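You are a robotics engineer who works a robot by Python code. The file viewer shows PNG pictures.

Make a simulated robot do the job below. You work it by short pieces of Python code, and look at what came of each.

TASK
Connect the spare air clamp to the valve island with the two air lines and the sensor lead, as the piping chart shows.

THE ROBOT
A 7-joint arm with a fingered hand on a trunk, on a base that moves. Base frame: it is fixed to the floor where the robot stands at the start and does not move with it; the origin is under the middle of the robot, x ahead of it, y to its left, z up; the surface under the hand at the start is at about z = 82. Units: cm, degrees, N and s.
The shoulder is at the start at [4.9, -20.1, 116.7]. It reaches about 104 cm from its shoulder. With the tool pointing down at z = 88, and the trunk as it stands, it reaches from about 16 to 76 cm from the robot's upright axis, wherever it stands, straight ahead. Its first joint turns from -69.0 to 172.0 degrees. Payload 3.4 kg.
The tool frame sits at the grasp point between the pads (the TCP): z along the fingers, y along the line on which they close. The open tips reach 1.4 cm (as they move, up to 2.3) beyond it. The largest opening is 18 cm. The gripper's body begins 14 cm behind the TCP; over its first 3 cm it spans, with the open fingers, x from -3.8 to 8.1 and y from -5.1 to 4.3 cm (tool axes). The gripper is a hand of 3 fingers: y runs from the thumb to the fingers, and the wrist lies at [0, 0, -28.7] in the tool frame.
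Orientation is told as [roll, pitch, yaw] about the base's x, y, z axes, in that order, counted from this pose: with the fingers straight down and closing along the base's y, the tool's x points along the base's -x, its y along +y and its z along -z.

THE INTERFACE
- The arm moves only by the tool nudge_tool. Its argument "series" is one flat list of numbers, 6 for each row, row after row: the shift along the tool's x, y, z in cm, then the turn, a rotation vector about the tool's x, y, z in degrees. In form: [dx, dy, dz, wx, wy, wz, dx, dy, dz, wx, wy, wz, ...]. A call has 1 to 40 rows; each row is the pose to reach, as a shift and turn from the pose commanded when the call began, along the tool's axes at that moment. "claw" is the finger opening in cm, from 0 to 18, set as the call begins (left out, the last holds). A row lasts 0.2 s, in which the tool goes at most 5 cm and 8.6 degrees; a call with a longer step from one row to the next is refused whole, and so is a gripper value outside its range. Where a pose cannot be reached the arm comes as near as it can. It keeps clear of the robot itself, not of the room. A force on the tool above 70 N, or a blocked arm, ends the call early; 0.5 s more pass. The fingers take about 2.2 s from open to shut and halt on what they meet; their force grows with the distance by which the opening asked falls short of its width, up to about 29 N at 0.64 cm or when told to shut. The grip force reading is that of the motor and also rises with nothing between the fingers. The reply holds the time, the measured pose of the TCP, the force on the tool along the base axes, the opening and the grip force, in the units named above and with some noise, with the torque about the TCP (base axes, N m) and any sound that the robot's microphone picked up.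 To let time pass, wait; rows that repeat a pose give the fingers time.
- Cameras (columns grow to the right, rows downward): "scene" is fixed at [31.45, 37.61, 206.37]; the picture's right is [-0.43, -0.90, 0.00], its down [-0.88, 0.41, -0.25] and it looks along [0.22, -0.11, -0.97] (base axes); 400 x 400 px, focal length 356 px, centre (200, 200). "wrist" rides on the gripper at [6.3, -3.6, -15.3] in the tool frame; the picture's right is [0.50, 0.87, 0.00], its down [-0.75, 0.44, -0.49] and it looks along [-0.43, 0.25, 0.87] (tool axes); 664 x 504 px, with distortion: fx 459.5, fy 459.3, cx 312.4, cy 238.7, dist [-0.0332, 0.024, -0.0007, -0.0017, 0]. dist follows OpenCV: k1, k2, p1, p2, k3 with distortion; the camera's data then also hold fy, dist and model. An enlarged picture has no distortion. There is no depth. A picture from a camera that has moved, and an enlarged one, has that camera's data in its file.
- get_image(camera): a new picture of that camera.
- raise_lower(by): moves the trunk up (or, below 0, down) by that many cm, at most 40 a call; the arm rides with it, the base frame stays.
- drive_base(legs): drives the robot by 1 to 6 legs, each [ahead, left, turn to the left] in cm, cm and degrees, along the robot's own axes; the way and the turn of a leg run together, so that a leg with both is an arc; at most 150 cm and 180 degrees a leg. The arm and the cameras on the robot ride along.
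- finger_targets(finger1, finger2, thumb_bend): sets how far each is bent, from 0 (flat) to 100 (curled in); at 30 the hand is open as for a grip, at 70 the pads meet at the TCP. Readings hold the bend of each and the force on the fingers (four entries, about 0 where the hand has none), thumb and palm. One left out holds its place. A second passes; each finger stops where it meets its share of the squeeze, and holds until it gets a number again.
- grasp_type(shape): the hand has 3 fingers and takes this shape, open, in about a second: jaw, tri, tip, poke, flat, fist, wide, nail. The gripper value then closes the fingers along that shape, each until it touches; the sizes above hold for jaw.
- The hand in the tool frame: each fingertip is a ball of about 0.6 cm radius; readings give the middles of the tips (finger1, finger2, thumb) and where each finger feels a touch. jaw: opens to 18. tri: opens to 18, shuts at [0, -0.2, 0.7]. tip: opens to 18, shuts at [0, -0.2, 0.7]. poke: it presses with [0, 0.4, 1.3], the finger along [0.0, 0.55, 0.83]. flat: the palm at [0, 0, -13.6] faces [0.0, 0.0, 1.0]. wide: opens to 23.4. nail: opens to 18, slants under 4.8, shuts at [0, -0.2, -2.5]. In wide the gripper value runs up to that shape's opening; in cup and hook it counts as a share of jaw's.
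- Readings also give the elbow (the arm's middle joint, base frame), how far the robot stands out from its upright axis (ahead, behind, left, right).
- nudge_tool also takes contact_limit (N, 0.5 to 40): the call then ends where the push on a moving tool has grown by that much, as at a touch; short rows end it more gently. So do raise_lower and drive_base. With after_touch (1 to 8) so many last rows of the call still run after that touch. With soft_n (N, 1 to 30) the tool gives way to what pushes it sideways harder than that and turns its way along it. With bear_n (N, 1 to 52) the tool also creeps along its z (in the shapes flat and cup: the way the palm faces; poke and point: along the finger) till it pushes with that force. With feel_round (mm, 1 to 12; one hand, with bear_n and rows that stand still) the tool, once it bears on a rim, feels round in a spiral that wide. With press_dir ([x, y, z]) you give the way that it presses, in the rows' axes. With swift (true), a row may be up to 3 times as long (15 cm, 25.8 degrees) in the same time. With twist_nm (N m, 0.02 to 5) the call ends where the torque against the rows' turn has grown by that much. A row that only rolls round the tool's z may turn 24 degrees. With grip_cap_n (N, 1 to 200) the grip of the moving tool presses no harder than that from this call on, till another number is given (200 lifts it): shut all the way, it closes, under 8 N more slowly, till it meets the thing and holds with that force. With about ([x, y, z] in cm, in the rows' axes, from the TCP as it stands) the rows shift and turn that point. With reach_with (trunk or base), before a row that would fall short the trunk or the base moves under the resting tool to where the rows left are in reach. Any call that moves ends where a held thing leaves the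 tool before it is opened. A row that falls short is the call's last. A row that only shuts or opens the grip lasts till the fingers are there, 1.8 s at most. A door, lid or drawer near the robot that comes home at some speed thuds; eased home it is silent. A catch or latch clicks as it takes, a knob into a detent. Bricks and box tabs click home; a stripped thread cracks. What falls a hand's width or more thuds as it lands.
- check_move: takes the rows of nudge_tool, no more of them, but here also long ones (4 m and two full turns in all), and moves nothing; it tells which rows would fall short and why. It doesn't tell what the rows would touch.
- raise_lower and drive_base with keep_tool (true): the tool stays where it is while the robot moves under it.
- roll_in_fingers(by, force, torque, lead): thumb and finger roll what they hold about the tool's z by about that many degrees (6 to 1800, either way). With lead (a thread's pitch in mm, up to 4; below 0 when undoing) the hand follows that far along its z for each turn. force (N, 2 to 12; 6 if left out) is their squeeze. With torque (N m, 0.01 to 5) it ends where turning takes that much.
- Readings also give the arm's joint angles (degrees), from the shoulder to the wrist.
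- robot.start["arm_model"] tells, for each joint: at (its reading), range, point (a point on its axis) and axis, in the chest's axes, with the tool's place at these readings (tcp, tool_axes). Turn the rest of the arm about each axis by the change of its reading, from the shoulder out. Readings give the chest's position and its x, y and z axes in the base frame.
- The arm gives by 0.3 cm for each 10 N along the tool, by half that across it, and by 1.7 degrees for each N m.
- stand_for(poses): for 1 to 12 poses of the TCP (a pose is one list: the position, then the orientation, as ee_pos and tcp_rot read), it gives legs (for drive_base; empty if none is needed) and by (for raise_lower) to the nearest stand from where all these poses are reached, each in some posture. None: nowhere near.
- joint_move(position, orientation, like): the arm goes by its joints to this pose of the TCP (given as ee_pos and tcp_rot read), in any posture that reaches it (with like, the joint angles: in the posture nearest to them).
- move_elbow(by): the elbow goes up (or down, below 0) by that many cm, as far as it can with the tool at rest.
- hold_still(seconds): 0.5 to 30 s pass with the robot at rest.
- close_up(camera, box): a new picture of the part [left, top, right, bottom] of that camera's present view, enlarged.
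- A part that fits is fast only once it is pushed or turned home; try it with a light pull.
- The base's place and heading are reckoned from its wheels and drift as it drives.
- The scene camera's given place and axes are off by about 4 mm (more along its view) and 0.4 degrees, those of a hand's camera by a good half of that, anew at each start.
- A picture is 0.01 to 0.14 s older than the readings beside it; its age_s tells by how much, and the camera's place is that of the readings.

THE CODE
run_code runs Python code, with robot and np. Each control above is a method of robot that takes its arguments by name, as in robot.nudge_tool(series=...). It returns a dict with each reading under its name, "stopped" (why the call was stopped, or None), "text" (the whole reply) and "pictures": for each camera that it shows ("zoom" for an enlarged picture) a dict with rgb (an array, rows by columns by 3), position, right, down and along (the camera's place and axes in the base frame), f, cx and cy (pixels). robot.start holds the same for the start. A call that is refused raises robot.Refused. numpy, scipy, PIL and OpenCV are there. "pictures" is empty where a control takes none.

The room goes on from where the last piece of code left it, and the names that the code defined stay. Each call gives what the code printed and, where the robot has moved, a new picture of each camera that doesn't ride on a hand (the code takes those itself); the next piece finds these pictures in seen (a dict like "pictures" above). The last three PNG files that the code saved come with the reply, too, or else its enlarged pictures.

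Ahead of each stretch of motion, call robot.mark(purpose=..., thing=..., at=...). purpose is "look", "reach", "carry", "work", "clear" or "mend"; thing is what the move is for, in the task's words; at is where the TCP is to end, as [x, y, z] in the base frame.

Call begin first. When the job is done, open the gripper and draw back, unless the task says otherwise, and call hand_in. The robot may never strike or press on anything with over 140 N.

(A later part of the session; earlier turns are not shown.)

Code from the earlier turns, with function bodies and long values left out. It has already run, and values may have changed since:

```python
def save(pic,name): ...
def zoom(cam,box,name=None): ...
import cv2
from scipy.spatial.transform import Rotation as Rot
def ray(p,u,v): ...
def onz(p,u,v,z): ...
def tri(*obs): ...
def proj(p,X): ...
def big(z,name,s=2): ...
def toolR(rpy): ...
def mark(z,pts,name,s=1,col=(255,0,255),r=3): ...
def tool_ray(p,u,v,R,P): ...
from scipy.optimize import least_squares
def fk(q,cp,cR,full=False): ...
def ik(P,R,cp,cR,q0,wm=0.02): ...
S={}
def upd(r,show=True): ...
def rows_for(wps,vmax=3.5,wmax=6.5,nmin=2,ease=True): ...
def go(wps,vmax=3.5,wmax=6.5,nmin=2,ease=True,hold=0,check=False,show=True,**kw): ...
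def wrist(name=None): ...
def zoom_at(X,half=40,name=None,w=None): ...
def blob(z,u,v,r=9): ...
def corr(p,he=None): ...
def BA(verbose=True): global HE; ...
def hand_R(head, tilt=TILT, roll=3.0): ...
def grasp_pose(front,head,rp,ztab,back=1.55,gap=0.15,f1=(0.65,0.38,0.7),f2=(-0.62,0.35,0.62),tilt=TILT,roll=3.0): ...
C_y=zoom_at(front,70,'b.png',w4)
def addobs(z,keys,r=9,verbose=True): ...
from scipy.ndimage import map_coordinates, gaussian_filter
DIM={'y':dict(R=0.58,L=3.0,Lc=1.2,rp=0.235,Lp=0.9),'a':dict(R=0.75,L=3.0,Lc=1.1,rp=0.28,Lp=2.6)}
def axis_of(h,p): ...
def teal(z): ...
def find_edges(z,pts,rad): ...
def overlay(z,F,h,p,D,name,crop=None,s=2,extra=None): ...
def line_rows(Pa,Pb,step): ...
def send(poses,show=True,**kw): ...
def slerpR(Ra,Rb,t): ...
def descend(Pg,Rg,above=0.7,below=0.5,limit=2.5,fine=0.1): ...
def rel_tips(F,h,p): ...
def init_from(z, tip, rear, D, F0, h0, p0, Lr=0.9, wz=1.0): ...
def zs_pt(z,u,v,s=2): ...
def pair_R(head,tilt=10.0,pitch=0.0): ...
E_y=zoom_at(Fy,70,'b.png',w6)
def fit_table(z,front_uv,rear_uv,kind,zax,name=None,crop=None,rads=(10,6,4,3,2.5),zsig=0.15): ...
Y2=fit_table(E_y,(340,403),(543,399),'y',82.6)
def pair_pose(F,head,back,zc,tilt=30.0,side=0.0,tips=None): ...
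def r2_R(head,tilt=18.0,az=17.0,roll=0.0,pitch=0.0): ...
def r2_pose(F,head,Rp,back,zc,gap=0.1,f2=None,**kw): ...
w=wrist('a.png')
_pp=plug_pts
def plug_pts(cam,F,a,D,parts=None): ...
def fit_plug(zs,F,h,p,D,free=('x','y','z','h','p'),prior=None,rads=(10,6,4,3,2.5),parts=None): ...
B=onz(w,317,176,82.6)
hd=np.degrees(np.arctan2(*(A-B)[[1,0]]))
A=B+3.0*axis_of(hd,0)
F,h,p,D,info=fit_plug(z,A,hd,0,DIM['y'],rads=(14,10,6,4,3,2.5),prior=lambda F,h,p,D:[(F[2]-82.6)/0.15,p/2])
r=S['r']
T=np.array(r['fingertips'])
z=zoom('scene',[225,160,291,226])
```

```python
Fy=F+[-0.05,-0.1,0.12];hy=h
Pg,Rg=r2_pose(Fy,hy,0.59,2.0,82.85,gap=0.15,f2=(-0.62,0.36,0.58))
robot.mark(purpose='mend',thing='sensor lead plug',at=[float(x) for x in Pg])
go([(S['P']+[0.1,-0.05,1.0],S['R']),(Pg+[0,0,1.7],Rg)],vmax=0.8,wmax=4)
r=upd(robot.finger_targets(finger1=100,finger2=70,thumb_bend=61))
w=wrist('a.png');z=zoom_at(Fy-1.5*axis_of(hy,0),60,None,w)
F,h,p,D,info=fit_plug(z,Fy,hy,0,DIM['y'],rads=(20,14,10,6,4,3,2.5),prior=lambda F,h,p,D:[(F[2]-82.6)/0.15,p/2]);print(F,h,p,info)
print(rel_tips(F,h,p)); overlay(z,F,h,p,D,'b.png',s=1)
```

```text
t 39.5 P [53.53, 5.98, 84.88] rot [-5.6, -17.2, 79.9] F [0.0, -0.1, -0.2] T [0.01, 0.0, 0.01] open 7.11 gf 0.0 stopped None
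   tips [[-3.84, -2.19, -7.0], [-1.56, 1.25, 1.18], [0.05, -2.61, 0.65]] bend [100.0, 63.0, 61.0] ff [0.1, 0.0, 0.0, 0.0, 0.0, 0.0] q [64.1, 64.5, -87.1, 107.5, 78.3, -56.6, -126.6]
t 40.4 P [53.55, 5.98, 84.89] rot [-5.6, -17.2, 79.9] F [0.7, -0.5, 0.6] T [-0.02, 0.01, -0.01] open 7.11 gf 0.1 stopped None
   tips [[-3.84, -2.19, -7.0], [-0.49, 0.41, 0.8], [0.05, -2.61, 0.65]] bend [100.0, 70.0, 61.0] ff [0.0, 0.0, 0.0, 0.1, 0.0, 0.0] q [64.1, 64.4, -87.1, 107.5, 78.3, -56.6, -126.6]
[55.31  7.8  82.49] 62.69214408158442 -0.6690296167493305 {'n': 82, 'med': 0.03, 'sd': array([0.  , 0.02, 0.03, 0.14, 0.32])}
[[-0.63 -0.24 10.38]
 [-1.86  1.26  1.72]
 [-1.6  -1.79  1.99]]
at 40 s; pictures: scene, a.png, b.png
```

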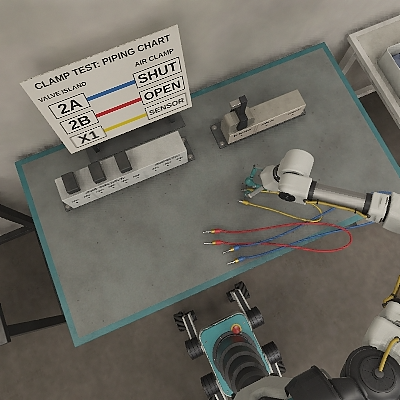

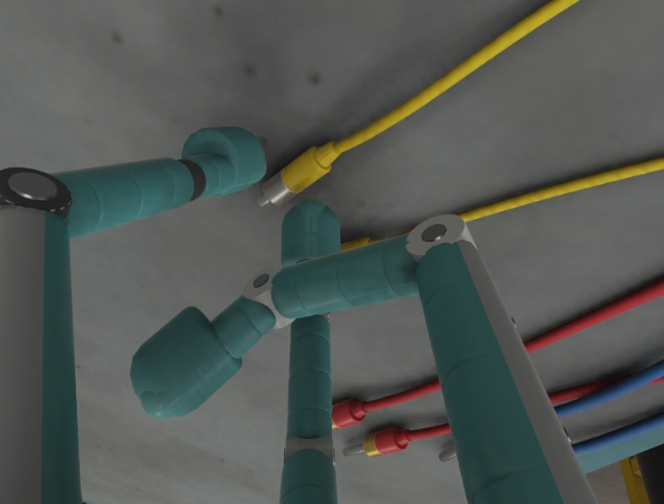

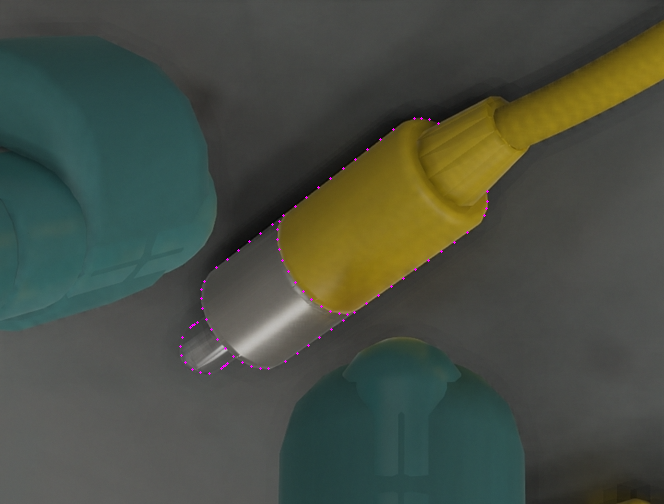

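```python
Fy,hy=F,h
Pg,Rg=r2_pose(Fy,hy,0.59,1.95,82.85,gap=0.08,roll=5)
robot.mark(purpose='reach',thing='sensor lead plug',at=[float(x) for x in Pg])
r=descend(Pg,Rg,above=0.4,below=0.25,limit=1.5,fine=0.08)
print(rel_tips(Fy,hy,0),r.get('touch'))
r=upd(robot.finger_targets(finger1=100,finger2=70,thumb_bend=70)); print(r.get('touch'),r.get('mean force'))
w=wrist('a.png');z=zoom_at(Fy-1.0*axis_of(hy,0),60,None,w)
F,h,p,D,info=fit_plug(z,Fy,hy,0,DIM['y'],rads=(20,14,10,6,4,3,2.5),prior=lambda F,h,p,D:[(F[2]-82.6)/0.2,p/5]);print(F,h,p,info)
print(rel_tips(F,h,p)); overlay(z,F,h,p,D,'b.png',s=1)
```

```text
t 43.2 P [53.59, 5.93, 83.46] rot [-0.1, -18.8, 79.1] F [-0.6, -0.1, 0.8] T [0.02, -0.04, 0.04] open 7.09 gf 1.3 stopped stopped in row 11: the force on the tool changed by as much as was asked; the commanded pose now lies on the row's line, as far along as the tool got
   tips [[-3.84, -2.19, -7.0], [-0.55, 0.34, 0.77], [-0.01, -2.72, 0.73]] bend [100.0, 70.0, 61.0] ff [0.0, 0.0, 0.1, 0.0, 1.1, 0.0] q [64.2, 61.6, -86.1, 100.9, 86.7, -59.3, -133.5]
[[-0.51 -1.03  8.83]
 [-1.81  1.22  0.41]
 [-1.45 -1.87  0.28]] [None, None, [0.36, -2.86, 1.42]]
t 44.0 P [53.52, 5.93, 83.79] rot [-0.4, -18.8, 79.2] F [0.8, -0.8, 3.2] T [-0.03, -0.09, -0.05] open 7.35 gf 2.0 stopped None
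   tips [[-3.84, -2.19, -7.0], [-0.62, 0.41, 0.79], [0.08, -1.89, 0.97]] bend [100.0, 70.0, 67.0] ff [0.0, 0.1, 0.1, 0.0, 3.8, 0.1] q [64.3, 61.8, -86.1, 101.2, 86.5, -59.3, -133.2]
[None, None, [0.44, -2.07, 1.77]] [0.39, -0.63, 2.81]
[55.34  7.95 82.66] 62.37133177226934 -0.26146325977289997 {'n': 72, 'med': 0.25, 'sd': array([0.  , 0.03, 0.03, 0.18, 0.33])}
[[-0.74 -0.98  9.01]
 [-1.95  1.3   0.57]
 [-1.87 -1.08  0.19]]
at 44 s; pictures: scene, a.png, b.png
```

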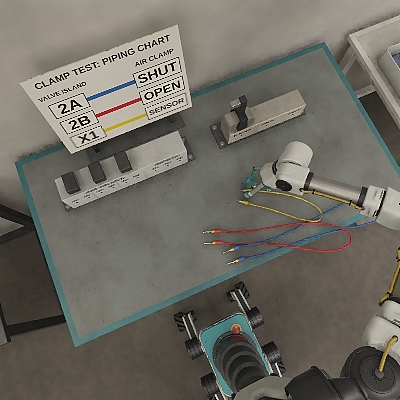

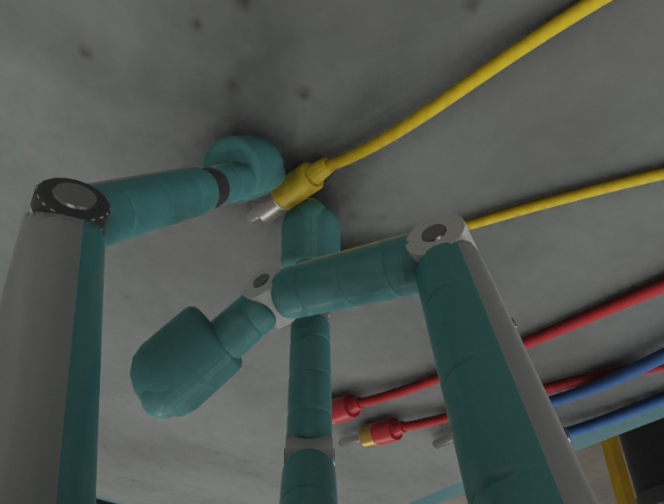

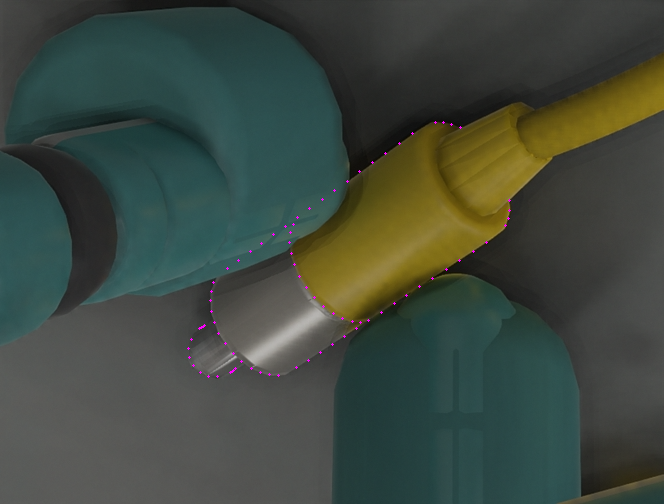

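```python
def turn_about(P,R,C,axis,deg):
    Q=Rot.from_rotvec(np.array(axis)*np.radians(deg)).as_matrix();return C+Q@(P-C),Q@R
C=S['R']@np.array(S['r']['fingertips'][1])+S['P']
Pn,Rn=turn_about(S['P'],S['R'],C,axis_of(h,0),-8)
go([(Pn+[0,0,0.05],Rn)],wmax=3,vmax=0.5,hold=1)
print(rel_tips(F,h,p),S['r'].get('touch'))
if S['r']['gripper_force']<8:
    r=upd(robot.finger_targets(finger1=100,finger2=70,thumb_bend=70)); print(r.get('touch'),r.get('mean force'))
w=wrist('a.png');z=zoom_at(Fy-1.0*axis_of(hy,0),60,None,w)
F,h,p,D,info=fit_plug(z,F,h,0,DIM['y'],rads=(20,14,10,6,4,3,2.5),prior=lambda F,h,p,D:[(F[2]-82.6)/0.2,p/5]);print(F,h,p,info)
print(rel_tips(F,h,p)); overlay(z,F,h,p,D,'b.png',s=1)
```

```text
t 45.8 P [53.5, 5.89, 83.63] rot [-8.0, -16.0, 81.4] F [1.2, -1.3, 2.3] T [0.02, -0.04, -0.03] open 7.51 gf 2.1 stopped None
   tips [[-3.84, -2.19, -7.0], [-0.63, 0.46, 1.01], [0.08, -1.59, 1.16]] bend [100.0, 68.0, 70.0] ff [0.0, 1.6, 0.2, 0.1, 2.7, 0.0] q [62.2, 64.6, -87.6, 108.6, 73.3, -54.6, -125.0]
[[-0.73  0.1   8.98]
 [-1.93  1.26  0.12]
 [-1.95 -0.91  0.05]] [None, [-0.49, 0.03, 1.25], [0.02, -1.3, 1.42]]
t 46.9 P [53.48, 5.89, 83.52] rot [-7.9, -16.0, 81.4] F [0.2, 0.3, 1.3] T [0.01, 0.03, 0.0] open 7.06 gf 6.6 stopped None
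   tips [[-3.84, -2.19, -7.0], [-1.61, 0.07, 0.96], [-0.02, -0.81, 0.52]] bend [100.0, 66.0, 68.0] ff [0.0, 6.7, 0.2, 0.0, 6.8, 0.0] q [62.2, 64.6, -87.6, 108.6, 73.3, -54.6, -125.0]
[None, [-1.21, -0.11, 0.92], [-0.35, -0.64, 1.08]] [0.1, -0.22, 1.4]
[55.48  8.47 82.56] 59.087327821510314 0.15409386711413164 {'n': 30, 'med': 0.21, 'sd': array([0.05, 0.17, 0.16, 1.24, 3.16])}
[[-1.19 -0.08  8.97]
 [-1.54  1.02  0.48]
 [-2.79 -0.37  0.58]]
at 47 s; pictures: scene, a.png, b.png
```

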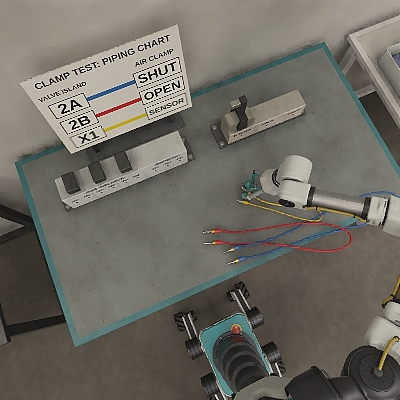

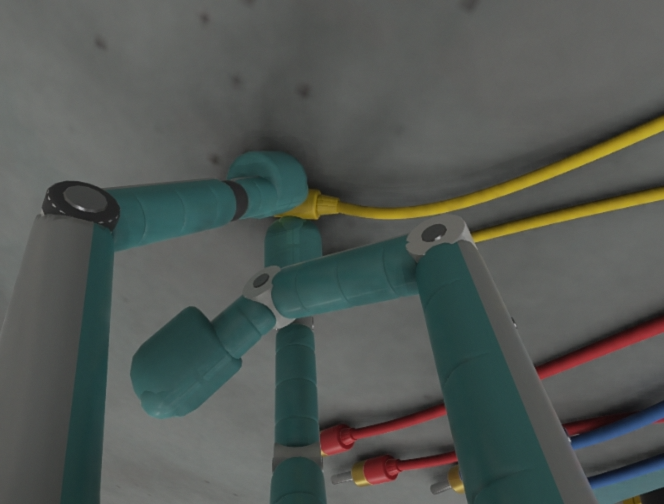

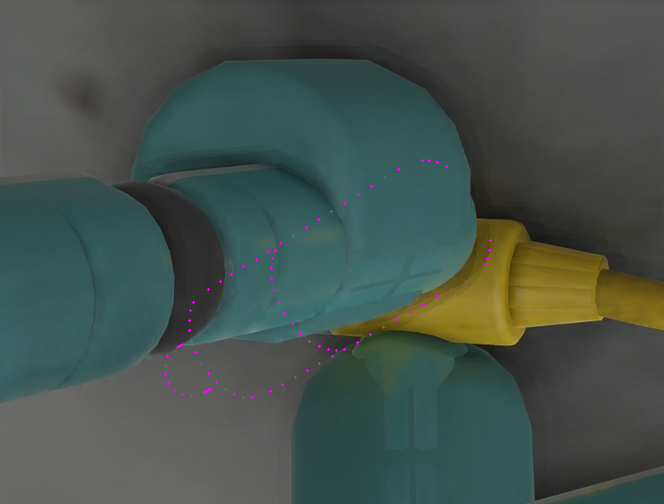

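```python
robot.mark(purpose='mend',thing='sensor lead plug',at=[53.5,6,85])
r=upd(robot.finger_targets(finger1=100,finger2=64,thumb_bend=61))
KW=dict(tilt=32.0,az=0.0,roll=0.0)
Pg,Rg=r2_pose(Fy,hy,0.59,2.0,82.95,gap=0.1,f2=(-0.1,0.05,0.5),**KW)
go([(S['P']+[0,0,1.0],S['R']),(Pg+[0,0,2.0],Rg)],vmax=0.8,wmax=4.5)
r=upd(robot.finger_targets(finger1=100,finger2=72,thumb_bend=59))
w=wrist('a.png');z=zoom_at(Fy-1.5*axis_of(hy,0),60,'b.png',w)
```

```text
t 48.5 P [53.5, 5.89, 83.51] rot [-7.9, -16.0, 81.4] F [-0.3, -0.3, -0.6] T [-0.02, -0.01, -0.01] open 7.06 gf 0.0 stopped None
   tips [[-3.84, -2.19, -7.0], [-1.75, 0.97, 0.74], [-0.01, -2.71, 0.69]] bend [100.0, 64.0, 61.0] ff [0.1, 0.0, 0.0, 0.1, 0.0, 0.0] q [62.2, 64.6, -87.6, 108.6, 73.3, -54.6, -124.9]
t 50.9 P [53.11, 6.25, 85.48] rot [-0.3, -32.0, 62.8] F [-0.2, -0.9, 0.5] T [-0.01, 0.01, 0.03] open 7.06 gf 0.0 stopped None
   tips [[-3.84, -2.19, -7.0], [-1.75, 0.97, 0.74], [-0.01, -2.71, 0.69]] bend [100.0, 64.0, 61.0] ff [0.0, 0.0, 0.1, 0.0, 0.0, 0.0] q [58.1, 70.5, -82.7, 107.8, 89.7, -42.9, -123.5]
t 51.8 P [53.15, 6.26, 85.45] rot [-0.1, -32.1, 62.9] F [0.7, 0.5, 0.1] T [-0.01, 0.0, 0.02] open 7.09 gf 0.1 stopped None
   tips [[-3.84, -2.19, -7.0], [0.04, -0.06, 0.25], [-0.01, -3.11, 0.74]] bend [100.0, 72.0, 59.0] ff [0.0, 0.0, 0.0, 0.0, 0.0, 0.0] q [58.1, 70.4, -82.7, 107.6, 89.8, -43.0, -123.6]
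at 52 s; pictures: scene, a.png, b.png
```

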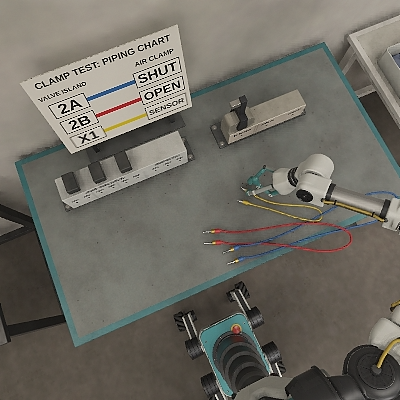

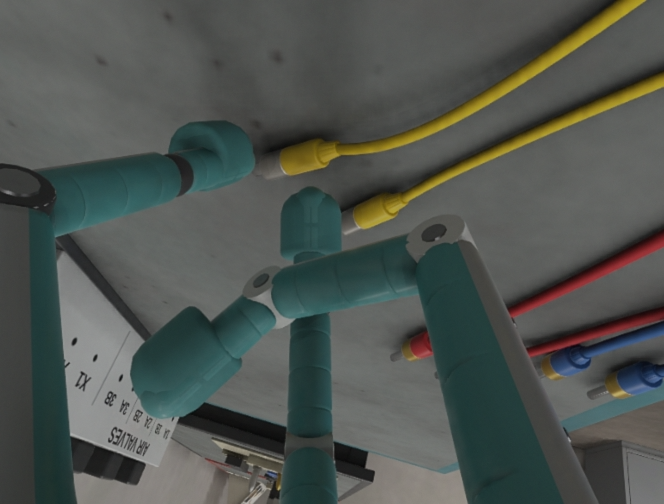

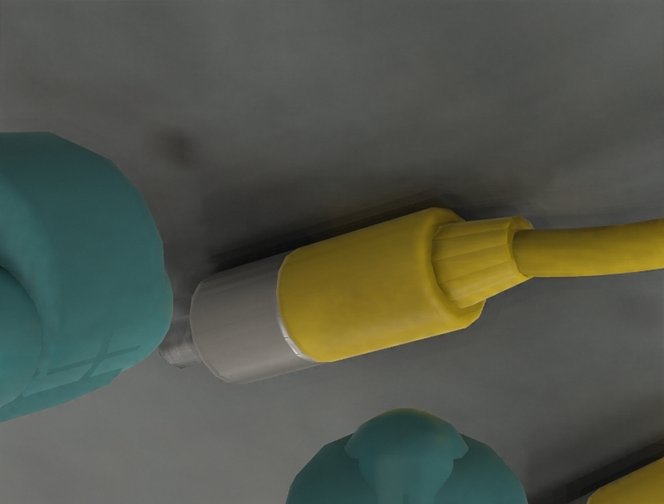

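```python
Fy,hy,p=fit_table(z,(226,323),(452,266),'y',82.58,'b.png',rads=(14,10,6,4,3,2.5))
KW=dict(tilt=32.0,az=0.0,roll=-7.0)
Pg,Rg=r2_pose(Fy,hy,0.59,2.0,82.98,gap=0.05,**KW)
print(np.array(S['r']['fingertips'])@Rg.T+Pg, Rg@[0,-2.0,0.72]+Pg)
robot.mark(purpose='reach',thing='sensor lead plug',at=[float(x) for x in Pg])
go([(Pg+[0,0,1.2],Rg),(Pg,Rg)],vmax=0.6,wmax=4,contact_limit=3)
print(rel_tips(Fy,hy,0),S['r'].get('touch'))
w=wrist();z=zoom_at(Fy-1.0*axis_of(hy,0),60,None,w)
F,h,p,D,info=fit_plug(z,Fy,hy,0,DIM['y'],rads=(20,14,10,6,4,3,2.5),prior=lambda F,h,p,D:[(F[2]-82.6)/0.2,p/5]);print(F,h,p,info)
print(rel_tips(F,h,p)); overlay(z,F,h,p,D,'a.png',s=1)
```

```text
plug [55.81  7.81 82.59] 33.6 -0.3 {'n': 81, 'med': 0.08, 'sd': array([0.01, 0.03, 0.02, 0.25, 0.28])}
[[53.61  6.51 91.38]
 [53.45  7.74 82.98]
 [55.41  5.34 82.97]] [54.78  6.25 82.84]
t 54.7 P [53.19, 7.63, 83.23] rot [-8.1, -31.8, 37.9] F [0.2, -0.2, -0.3] T [0.03, -0.02, -0.03] open 7.09 gf 0.0 stopped None
   tips [[-3.84, -2.19, -7.0], [0.04, -0.06, 0.25], [-0.01, -3.11, 0.74]] bend [100.0, 72.0, 59.0] ff [0.0, 0.0, 0.0, 0.0, 0.0, 0.0] q [42.3, 69.1, -81.2, 118.3, 30.5, -41.5, -55.5]
[[-2.74  0.08  8.81]
 [-2.18  1.21  0.41]
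 [-1.88 -1.87  0.39]] None
[55.98  7.89 82.54] 33.96638717292204 0.39297574073387875 {'n': 72, 'med': 0.27, 'sd': array([0.03, 0.02, 0.02, 0.12, 0.25])}
[[-2.86  0.12  8.88]
 [-2.36  1.25  0.48]
 [-2.07 -1.83  0.46]]
at 55 s; pictures: scene, b.png, a.png
```

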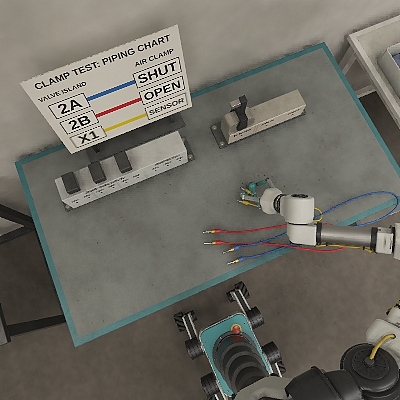

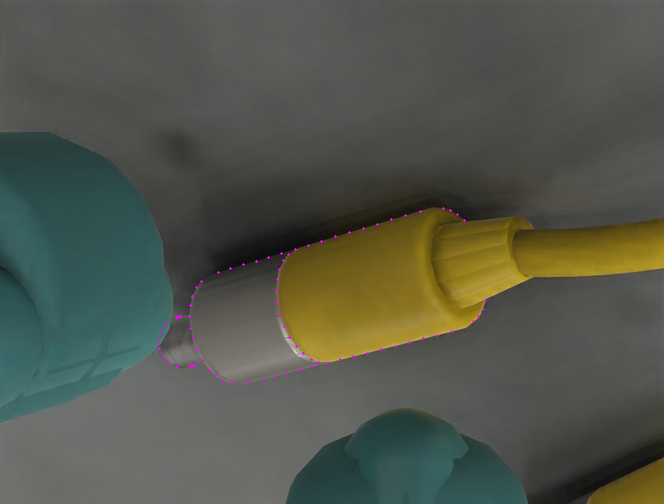

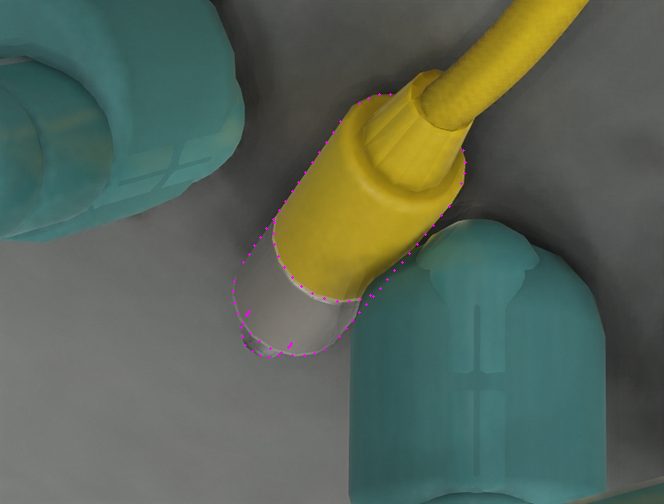

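```python
Fy,hy=F,h
r=upd(robot.finger_targets(finger1=100,finger2=72,thumb_bend=72)); print(r.get('touch'),r.get('mean force'))
w=wrist('a.png');z=zoom_at(Fy-1.0*axis_of(hy,0),60,None,w)
F,h,p,D,info=fit_plug(z,Fy,hy,0,DIM['y'],rads=(20,14,10,6,4,3,2.5),prior=lambda F,h,p,D:[(F[2]-82.6)/0.2,p/5]);print(F,h,p,info)
print(rel_tips(F,h,p)); overlay(z,F,h,p,D,'b.png',s=1)
```

```text
t 56.0 P [53.19, 7.73, 83.34] rot [-8.6, -31.9, 38.0] F [-0.2, -0.2, 6.2] T [-0.07, -0.09, -0.05] open 7.33 gf 14.6 stopped None
   tips [[-3.84, -2.19, -7.0], [-0.37, 0.41, 0.48], [0.01, -1.4, 0.85]] bend [100.0, 71.0, 68.0] ff [0.0, 12.8, 0.0, 0.1, 17.9, 0.1] q [42.3, 69.2, -81.1, 118.4, 30.3, -41.6, -55.4]
[None, [-0.4, 0.03, 0.97], [0.17, -1.23, 1.18]] [0.09, -0.83, 3.65]
[56.23  7.61 82.64] 24.56810845602634 5.692181996440585 {'n': 23, 'med': 0.23, 'sd': array([0.26, 0.2 , 0.21, 0.7 , 1.95])}
[[-2.12  0.15  9.14]
 [-2.16  1.83  0.66]
 [-2.02 -0.02  0.36]]
at 56 s; pictures: scene, a.png, b.png
```

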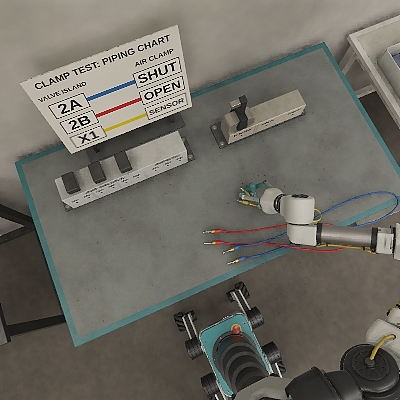

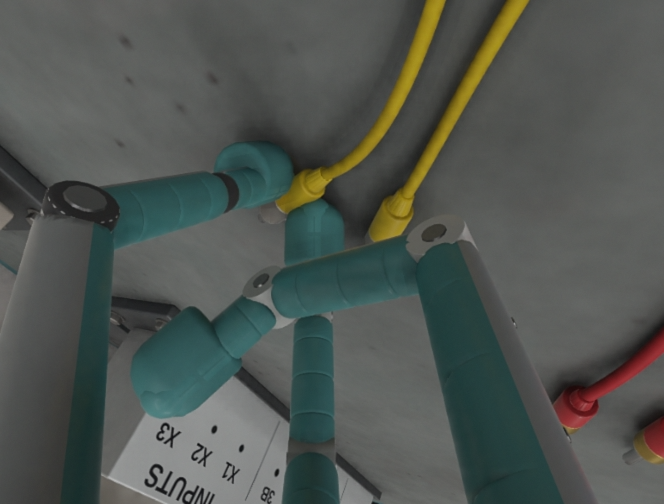

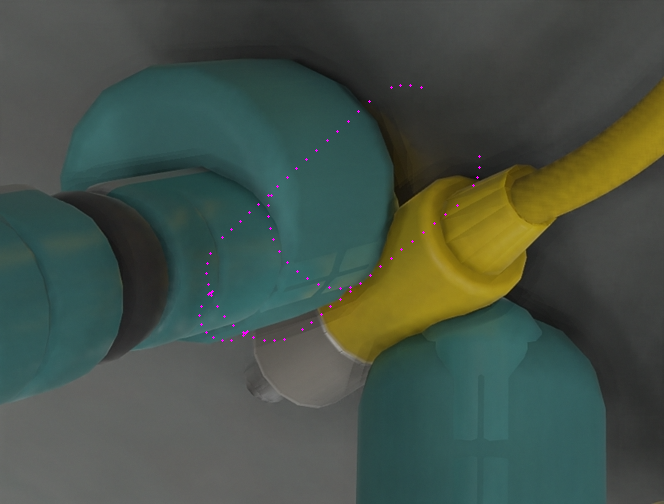

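```python
def to_tool(F,h,p): return S['R'].T@(F-S['P']),S['R'].T@axis_of(h,p)
def from_tool(Ft,at):
    a=S['R']@at;return S['R']@Ft+S['P'],np.degrees(np.arctan2(a[1],a[0])),np.degrees(np.arcsin(a[2]))
F,h,p=init_from(z,(272,377),(533,192),DIM['y'],Fy,hy,0)
F,h,p,D,info=fit_plug(z,F,h,p,DIM['y'],rads=(8,6,4,3,2.5),prior=lambda F,h,p,D:[(F[2]-82.6)/0.2,p/5]);print(F,h,p,info)
print(rel_tips(F,h,p)); overlay(z,F,h,p,D,'a.png',s=1)
HELD=to_tool(F,h,p);print(HELD)
robot.mark(purpose='carry',thing='sensor lead plug',at=[70,0.5,88.5])
go([(S['P']+[0,0,1.5],S['R']),(S['P']+[1.5,-0.5,5.0],S['R'])],vmax=1.0)
w=wrist();z=zoom_at(from_tool(*HELD)[0]-1.0*axis_of(h,p),60,None,w)
F,h,p,D,info=fit_plug(z,*from_tool(*HELD),DIM['y'],rads=(14,10,6,4,3,2.5));print(F,h,p,info)
print(rel_tips(F,h,p),to_tool(F,h,p)); overlay(z,F,h,p,D,'b.png',s=1)
```

```text
[56.09  8.4  82.79] 23.12908478359564 3.0710948092898316 {'n': 47, 'med': 0.17, 'sd': array([0.04, 0.04, 0.03, 0.18, 0.36])}
[[-2.73 -0.71  8.89]
 [-2.42  1.    0.42]
 [-2.23 -0.86  0.13]]
(array([-2.01, -0.96,  2.06]), array([-0.85, -0.18,  0.5 ]))
t 58.0 P [54.61, 7.3, 88.12] rot [-8.1, -31.8, 37.9] F [-0.2, 0.5, -0.6] T [-0.04, -0.01, -0.01] open 7.36 gf 12.9 stopped None
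   tips [[-3.84, -2.19, -7.0], [-0.21, 0.2, 0.37], [0.0, -1.63, 0.99]] bend [100.0, 71.0, 68.0] ff [0.0, 13.2, 0.0, 0.0, 13.2, 0.1] q [48.9, 71.1, -81.2, 121.5, 38.5, -45.1, -59.2]
[56.08  6.96 88.34] 26.037458927731716 -3.6111834614219074 {'n': 33, 'med': 0.37, 'sd': array([0.16, 0.13, 0.13, 0.23, 0.67])}
[[-1.97 -0.32  7.85]
 [-0.79  1.17 -0.5 ]
 [-0.37 -0.69 -0.88]] (array([-0.93, -1.11,  0.47]), array([-0.8 , -0.12,  0.59]))
at 58 s; pictures: scene, a.png, b.png
```

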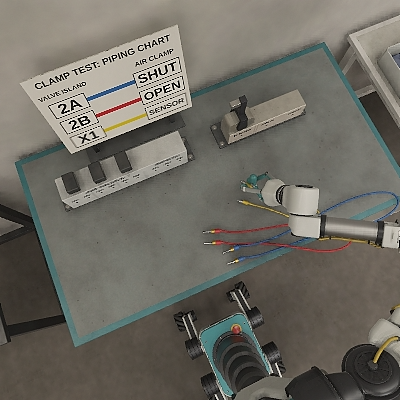

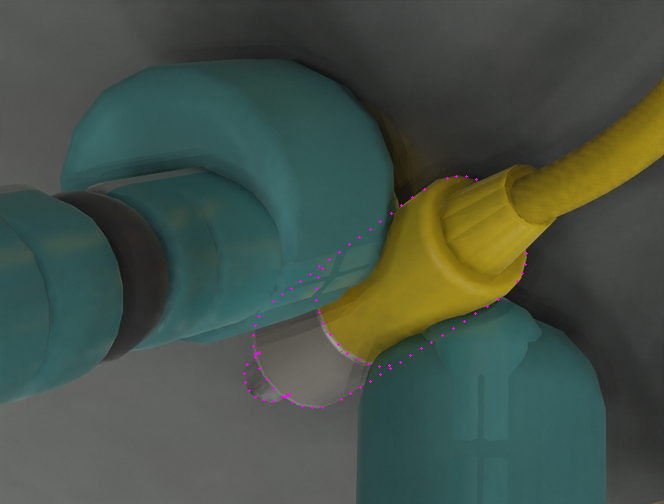

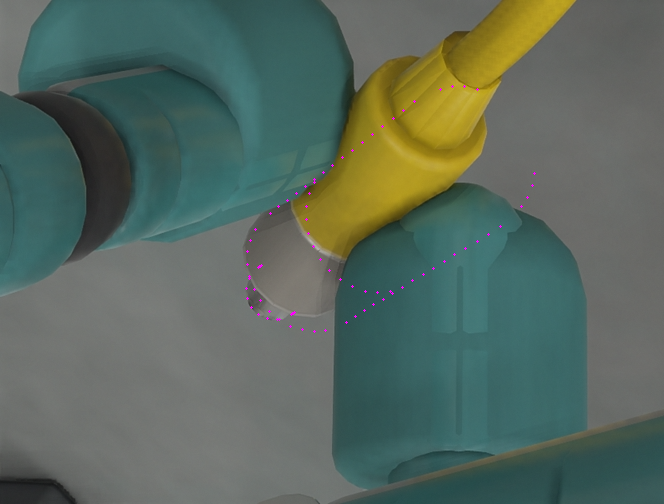

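```python
def edge_score(z,F,h,p,D,cache={}):
    key=id(z['rgb'])
    if cache.get('k')!=key:
        im=np.stack([gaussian_filter(np.asarray(z['rgb'])[...,c].astype(float),1.2) for c in range(3)],-1)
        cache.update(k=key,im=im,tm=teal(z),ref=z['rgb'])
    im,tm=cache['im'],cache['tm'];H,Wd=tm.shape;s=0
    for k,X in plug_pts(z,F,axis_of(h,p),D).items():
        uv=proj(z,X)
        if not np.isfinite(uv).all(): continue
        tg=np.gradient(uv,axis=0);tg/=np.linalg.norm(tg,axis=1)[:,None]+1e-9;n=np.c_[-tg[:,1],tg[:,0]]
        ok=(uv[:,0]>4)&(uv[:,1]>4)&(uv[:,0]<Wd-5)&(uv[:,1]<H-5);uv=uv[ok];n=n[ok]
        if not len(uv): continue
        ok=~tm[uv[:,1].astype(int),uv[:,0].astype(int)]
        A=(uv+1.5*n).round().astype(int);B=(uv-1.5*n).round().astype(int)
        s+=(np.minimum(np.linalg.norm(im[A[:,1],A[:,0]]-im[B[:,1],B[:,0]],axis=1),20)*ok).sum()
    return s
def pinch():
    T=np.array(S['r']['fingertips']);return S['R']@((T[1]+T[2])/2)+S['P']
def fit_held(z,kind,guess,name=None,spread=1.0,sig=0.2):
    global HELD
    D=DIM[kind];M=pinch();F0,h0,p0=guess;back=(F0-M)@axis_of(h0,p0)
    def prior(F,h,p,D):
        a=axis_of(h,p);d=M-F;e=(d-(d@a)*a)/sig;return list(e)
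    best=None;starts=[(F0,h0,p0)]
    for dh in (-8,0,8):
        for dp in (-7,0,7):
            if spread: starts.append((M+back*axis_of(h0+dh*spread,p0+dp*spread),h0+dh*spread,p0+dp*spread))
    for F,h,p in starts:
        try: F,h,p,_,info=fit_plug(z,F,h,p,D,rads=(14,8,4,2.5),prior=prior)
        except Exception as e: continue
        sc=edge_score(z,F,h,p,D)
        if best is None or sc>best[0]: best=(sc,F,h,p,info)
    sc,F,h,p,info=best
    HELD=to_tool(F,h,p)
    print('held: front',F,'head',round(h,1),'pitch',round(p,1),'score',round(sc),info,'| in tool',HELD[0],HELD[1]);print(rel_tips(F,h,p)[1:].ravel())
    if name: overlay(z,F,h,p,D,name,s=1)
    return F,h,p
F,h,p=fit_held(z,'y',from_tool(*HELD),'a.png')
```

```text
held: front [56.95  7.64 87.68] head 26.2 pitch -2.2 score 496 {'n': 40, 'med': 0.22, 'sd': array([0.18, 0.15, 0.14, 0.21, 0.66])} | in tool [-1.51 -0.95  1.61] [-0.81 -0.12  0.57]
[-1.91  0.95  0.15 -1.5  -0.91 -0.25]
at 58 s; pictures: a.png
```

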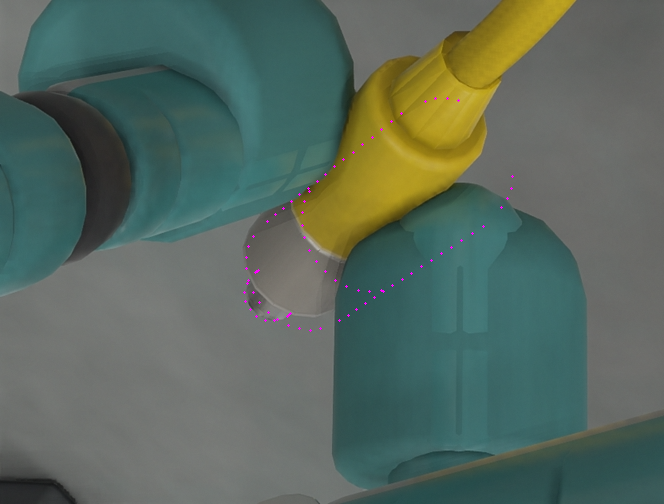

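```python
def plug_pts(cam,F,a,D,parts=None):
    out=_pp(cam,F,a,D,None)
    if 'front' in out: out['rearB']=out.pop('rear')
    if 'Lr' in D:
        o=np.array(cam['position']);v=o-F;s0=v@a;vp=v-s0*a;dist=np.linalg.norm(vp);e1=vp/dist;e2=np.cross(a,e1)
        ring=lambda s,r,ph: F+s*a+r*(np.outer(np.cos(ph),e1)+np.outer(np.sin(ph),e2))
        k=(D['r1']-D['r2'])/D['Lr'];sb=-D['L'];c=np.clip((D['r1']+k*(s0-sb))/dist,-.95,.95);ph=np.arccos(c)
        for sg,n in((1,'p'),(-1,'m')):
            out['rel'+n]=np.array([ring(sb-t*D['Lr'],D['r1']+t*(D['r2']-D['r1']),[sg*ph])[0] for t in np.linspace(0.55,0.95,5)])
        out['relend']=ring(sb-D['Lr'],D['r2'],np.radians(np.linspace(-75,75,9)))
    if parts: out={k:v for k,v in out.items() if k in parts}
    return out
D=dict(DIM['y'],Lr=0.9,r1=0.42,r2=0.31)
for zz,g in ((C_y,(np.array([55.32,8.35,82.6]),49.8,0)),(E_y,Y2)):
    F_,h_,p_,D_,info=fit_plug(zz,*g,D,free=('x','y','z','h','p','Lr','r1','r2'),rads=(8,6,4,3,2.5));print(F_,h_,p_,{k:round(float(v),3) for k,v in D_.items()},info)
    if zz is C_y: overlay(zz,F_,h_,p_,D_,'b.png',crop=(250,0,560,300))
```

```text
[55.31  8.34 82.6 ] 49.928075470640756 -0.12248353213206846 {'R': 0.59, 'L': 3.01, 'Lc': 1.22, 'rp': 0.265, 'Lp': 0.9, 'Lr': 0.761, 'r1': 0.397, 'r2': 0.295} {'n': 104, 'med': 0.21, 'sd': array([0.02, 0.04, 0.04, 0.11, 0.37, 0.02, 0.02, 0.01])}
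[52.36 10.94 82.53] 51.78509464118837 -3.637762885850253 {'R': 0.59, 'L': 3.01, 'Lc': 1.22, 'rp': 0.265, 'Lp': 0.9, 'Lr': 0.794, 'r1': 0.408, 'r2': 0.289} {'n': 102, 'med': 0.22, 'sd': array([0.02, 0.03, 0.05, 0.41, 0.66, 0.01, 0.03, 0.01])}
at 58 s; pictures: b.png
```

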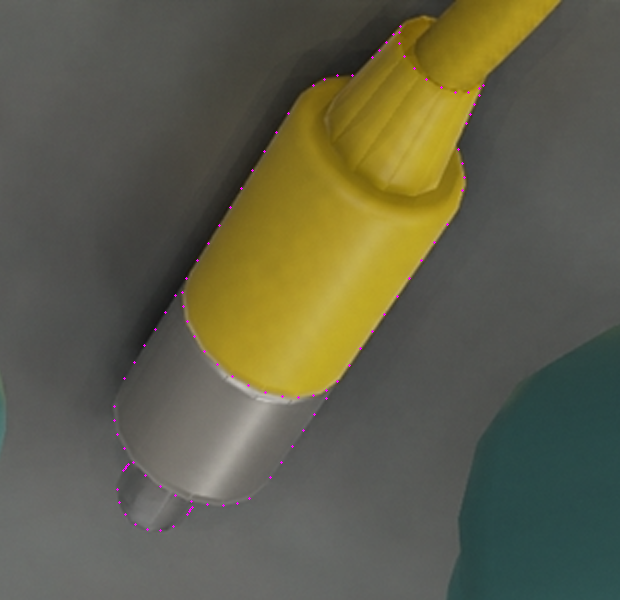

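```python
DIM['y'].update(Lr=0.78,r1=0.40,r2=0.293)
from scipy.optimize import minimize
def colmask(z,col):
    im=np.asarray(z['rgb']).astype(float);r,g,b=im[...,0]+1,im[...,1]+1,im[...,2]+1
    if col=='y': return (r>b*2.0)&(g>b*1.8)&(r>g*0.95)&(r>55)
    if col=='r': return (r>g*1.9)&(r>b*1.6)
    if col=='b': return (b>r*1.6)&(b>g*1.25)
def hull_mask(z,F,a,rings,sc):
    e1=np.cross(a,[0,0,1.]);e1/=np.linalg.norm(e1);e2=np.cross(a,e1);ph=np.linspace(0,2*np.pi,20,endpoint=False)
    X=np.vstack([F+s*a+r*(np.outer(np.cos(ph),e1)+np.outer(np.sin(ph),e2)) for s,r in rings])
    uv=np.clip(np.nan_to_num((proj(z,X)+.5)/sc-.5),-2000,2000);m=np.zeros((z['rgb'].shape[0]//sc,z['rgb'].shape[1]//sc),np.uint8)
    cv2.fillConvexPoly(m,cv2.convexHull((uv*16).astype(np.int32)),255,cv2.LINE_AA,4);return m
def coarse(z,col,guess,prior=None,step=(0.4,8),sc=3):
    D=DIM['y' if col=='y' else 'a'];H,Wd=z['rgb'].shape[:2]
    rs=lambda m: cv2.resize(m.astype(np.float32)[:H//sc*sc,:Wd//sc*sc],(Wd//sc,H//sc),interpolation=cv2.INTER_AREA)
    c=rs(colmask(z,col));t=rs(teal(z));G=c-(1-c)*(1-t)-0.02*t
    pxcm=z['f']/((guess[0]-z['position'])@z['along'])/sc
    def cost(x):
        F=guess[0]+x[:3]*step[0];h=guess[1]+x[3]*step[1];p=guess[2]+x[4]*step[1];a=axis_of(h,p)
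        m=np.maximum(hull_mask(z,F,a,[(-D['Lc'],D['R']),(-D['L']+.06,D['R']-.02)],sc),hull_mask(z,F,a,[(-D['L'],D['r1']),(-D['L']-D['Lr'],D['r2'])],sc))/255.
        pr=np.sum(np.square(prior(F,h,p,D))) if prior else 0
        return -(m*G).sum()/pxcm**2+0.02*pr+0.002*np.sum(x**2)
    best=None
    for s in range(3):
        x0=np.zeros(5) if best is None else best.x
        r=minimize(cost,x0,method='Nelder-Mead',options=dict(initial_simplex=np.vstack([x0,x0+np.eye(5)*(1,-.7,.4)[s]]),maxfev=500,xatol=.01,fatol=1e-4))
        if best is None or r.fun<best.fun: best=r
    x=best.x;return guess[0]+x[:3]*step[0],guess[1]+x[3]*step[1],guess[2]+x[4]*step[1]
def fit_held(z,col,guess,name=None,sig=0.15,back=None):
    global HELD
    D=DIM['y' if col=='y' else 'a'];M=pinch();F0,h0,p0=guess
    back=(F0-M)@axis_of(h0,p0) if back is None else back
    def prior(F,h,p,D):
        a=axis_of(h,p);d=M-F;return list((d-(d@a)*a)/sig)+[(-d@a-back)/0.3]
    g=coarse(z,col,guess,prior)
    F,h,p,_,info=fit_plug(z,*g,D,rads=(8,5,3,2.5),prior=prior)
    HELD=to_tool(F,h,p)
    print('held: front',F,'head',round(h,1),'pitch',round(p,1),info,'| in tool',HELD[0],HELD[1],'| tips',rel_tips(F,h,p)[1:].ravel())
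    if name: overlay(z,F,h,p,D,name,s=1)
    return F,h,p
F,h,p=fit_held(z,'y',from_tool(np.array([-2.01,-0.96,2.06]),np.array([-0.85,-0.18,0.5])/1.0025),'a.png')
```

```text
held: front [57.37  7.9  87.27] head 32.4 pitch 2.7 {'n': 70, 'med': 0.33, 'sd': array([0.04, 0.03, 0.03, 0.1 , 0.23])} | in tool [-1.71 -0.92  2.22] [-0.87 -0.03  0.49] | tips [-2.25  1.16  0.73 -2.07 -0.73  0.31]
at 58 s; pictures: a.png
```

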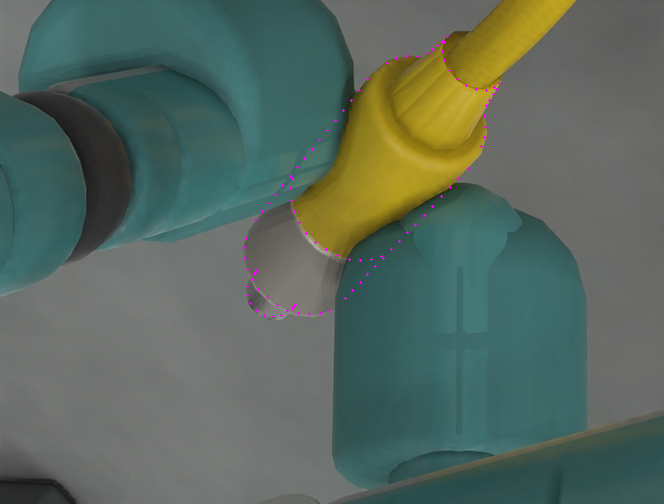

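```python
FACE_H=-2.3
def pose_for(Ftarget,head=None,pitch=0.0,R_now=None):
    """hand pose that puts the held plug's front at Ftarget with its axis along (head,pitch)"""
    head=FACE_H if head is None else head
    F,h,p=from_tool(*HELD)
    Q=Rot.from_euler('z',head,degrees=True).as_matrix()@Rot.from_euler('y',p-pitch,degrees=True).as_matrix()@Rot.from_euler('z',-h,degrees=True).as_matrix()
    R=Q@S['R'];return Ftarget-R@HELD[0],R
nF=axis_of(FACE_H,0)
PORT={'SENSOR':np.array([73.0,0.6,87.8])}
Pt,Rt=pose_for(PORT['SENSOR']-6.5*nF)
go([(Pt,Rt)],check=True)
robot.mark(purpose='carry',thing='sensor lead plug',at=[float(x) for x in Pt+6.5*nF])
go([(Pt,Rt)],vmax=1.5,wmax=4)
w=wrist('a.png');z=zoom_at(from_tool(*HELD)[0]+0.5*nF,70,None,w)
F,h,p=fit_held(z,'y',from_tool(*HELD),'b.png')
def szoom(X,half=33,name=None,s=2):
    u,v=proj(robot.start['pictures']['scene'],X)[0];u,v=int(u),int(v)
    z=zoom('scene',[u-half,v-half,u+half,v+half])
    if name: big(z,name,s)
    return z
sz=szoom(PORT['SENSOR']+[-2,0,0],33,'c.png')
```

```text
8 every row is in reach
fingertips at the last pose, as now bent (base frame): [[63.9, 0.6, 96.9], [64.5, 2.0, 88.5], [64.5, 0.1, 88.1]]
t 61.0 P [64.12, 1.86, 88.91] rot [-7.9, -29.4, 2.9] F [0.7, 0.9, -0.7] T [-0.01, -0.01, 0.02] open 7.24 gf 0.2 stopped stopped in row 11: the held thing left the tool; the commanded pose is now the measured one
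   tips [[-3.84, -2.19, -7.0], [1.03, -0.13, -0.05], [0.01, -0.43, 0.74]] bend [100.0, 75.0, 70.0] ff [0.0, 0.1, 0.0, 0.1, 0.0, 0.0] q [52.4, 56.8, -75.3, 106.6, 36.1, -66.8, -32.9]
held: front [66.84  1.17 87.92] head -5.6 pitch -9.8 {'n': 19, 'med': 0.19, 'sd': array([0.32, 0.04, 0.22, 2.29, 0.85])} | in tool [-1.85 -0.52  2.27] [-0.77 -0.06  0.64] | tips [-3.71  0.16 -0.09 -2.41 -0.06 -0.02]
at 61 s; pictures: scene, a.png, b.png, c.png
```

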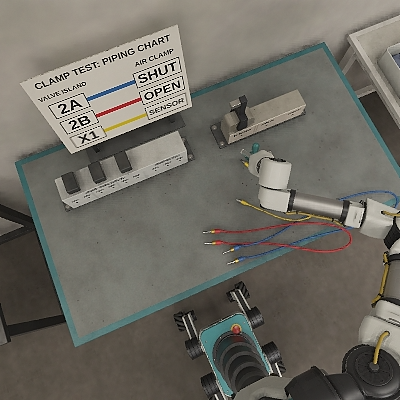

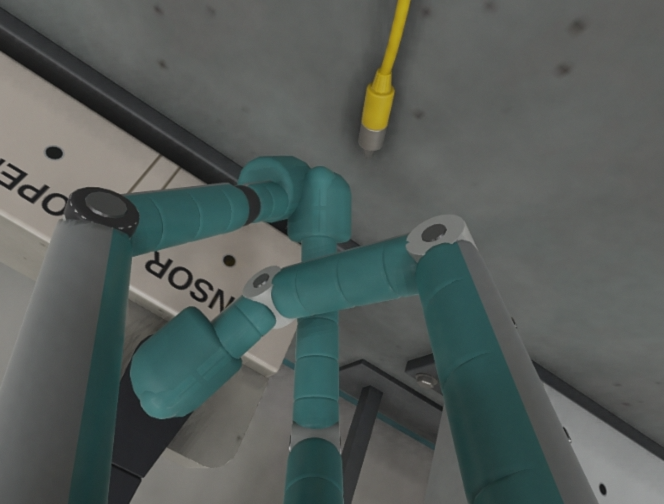

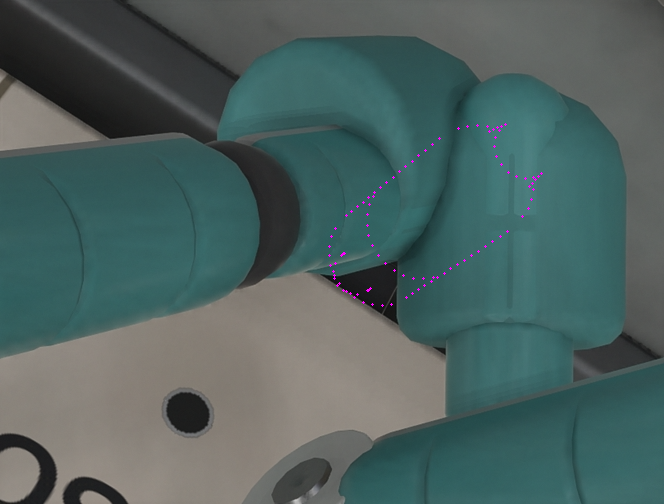

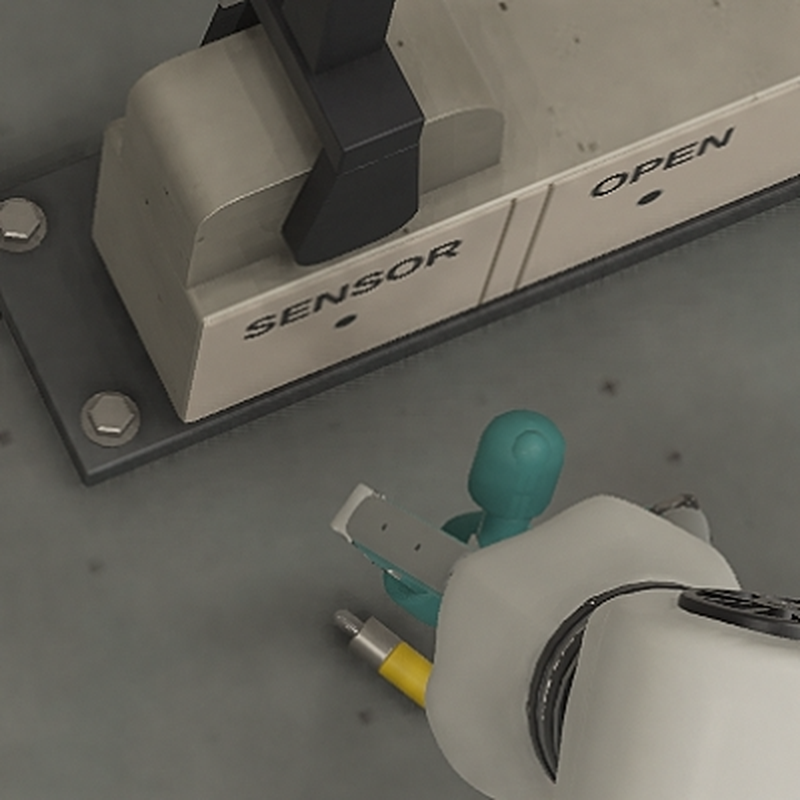

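```python
G_w=w
z=zoom_at(onz(w,376,115,82.6),60,None,w)
def uv_in(z,w,u,v,zz=82.6): return proj(z,onz(w,u,v,zz))[0]
def fit_lying(w,col,F0,h0,zax,name=None,half=60):
    D=DIM['y' if col=='y' else 'a']
    z=zoom_at(F0-1.0*axis_of(h0,0),half,None,w)
    prior=lambda F,h,p,D:[(F[2]-zax)/0.15,p/2]
    g=coarse(z,col,(np.array(F0,float),h0,0),prior)
    F,h,p,_,info=fit_plug(z,*g,D,rads=(8,5,3,2.5),prior=prior)
    print('lying',F,round(h,1),round(p,1),info,'| tips',rel_tips(F,h,p)[1:].ravel())
    if name: overlay(z,F,h,p,D,name,s=1)
    return F,h,p
A=onz(w,371,142,82.6);B=onz(w,380,92,82.6);hd=np.degrees(np.arctan2(*(A-B)[[1,0]]))
Fy,hy,_=fit_lying(w,'y',A,hd,82.6,'a.png')
G_cl=zoom('wrist',[0,90,320,333],'b.png')
G_is=zoom('wrist',[520,380,664,504],'c.png')
```

```text
lying [65.41  3.03 82.55] 23.8 -0.2 {'n': 104, 'med': 0.24, 'sd': array([0.03, 0.01, 0.03, 0.09, 0.29])} | tips [-2.58 -0.33  5.91 -1.56 -1.15  5.77]
at 61 s; pictures: a.png, b.png, c.png
```

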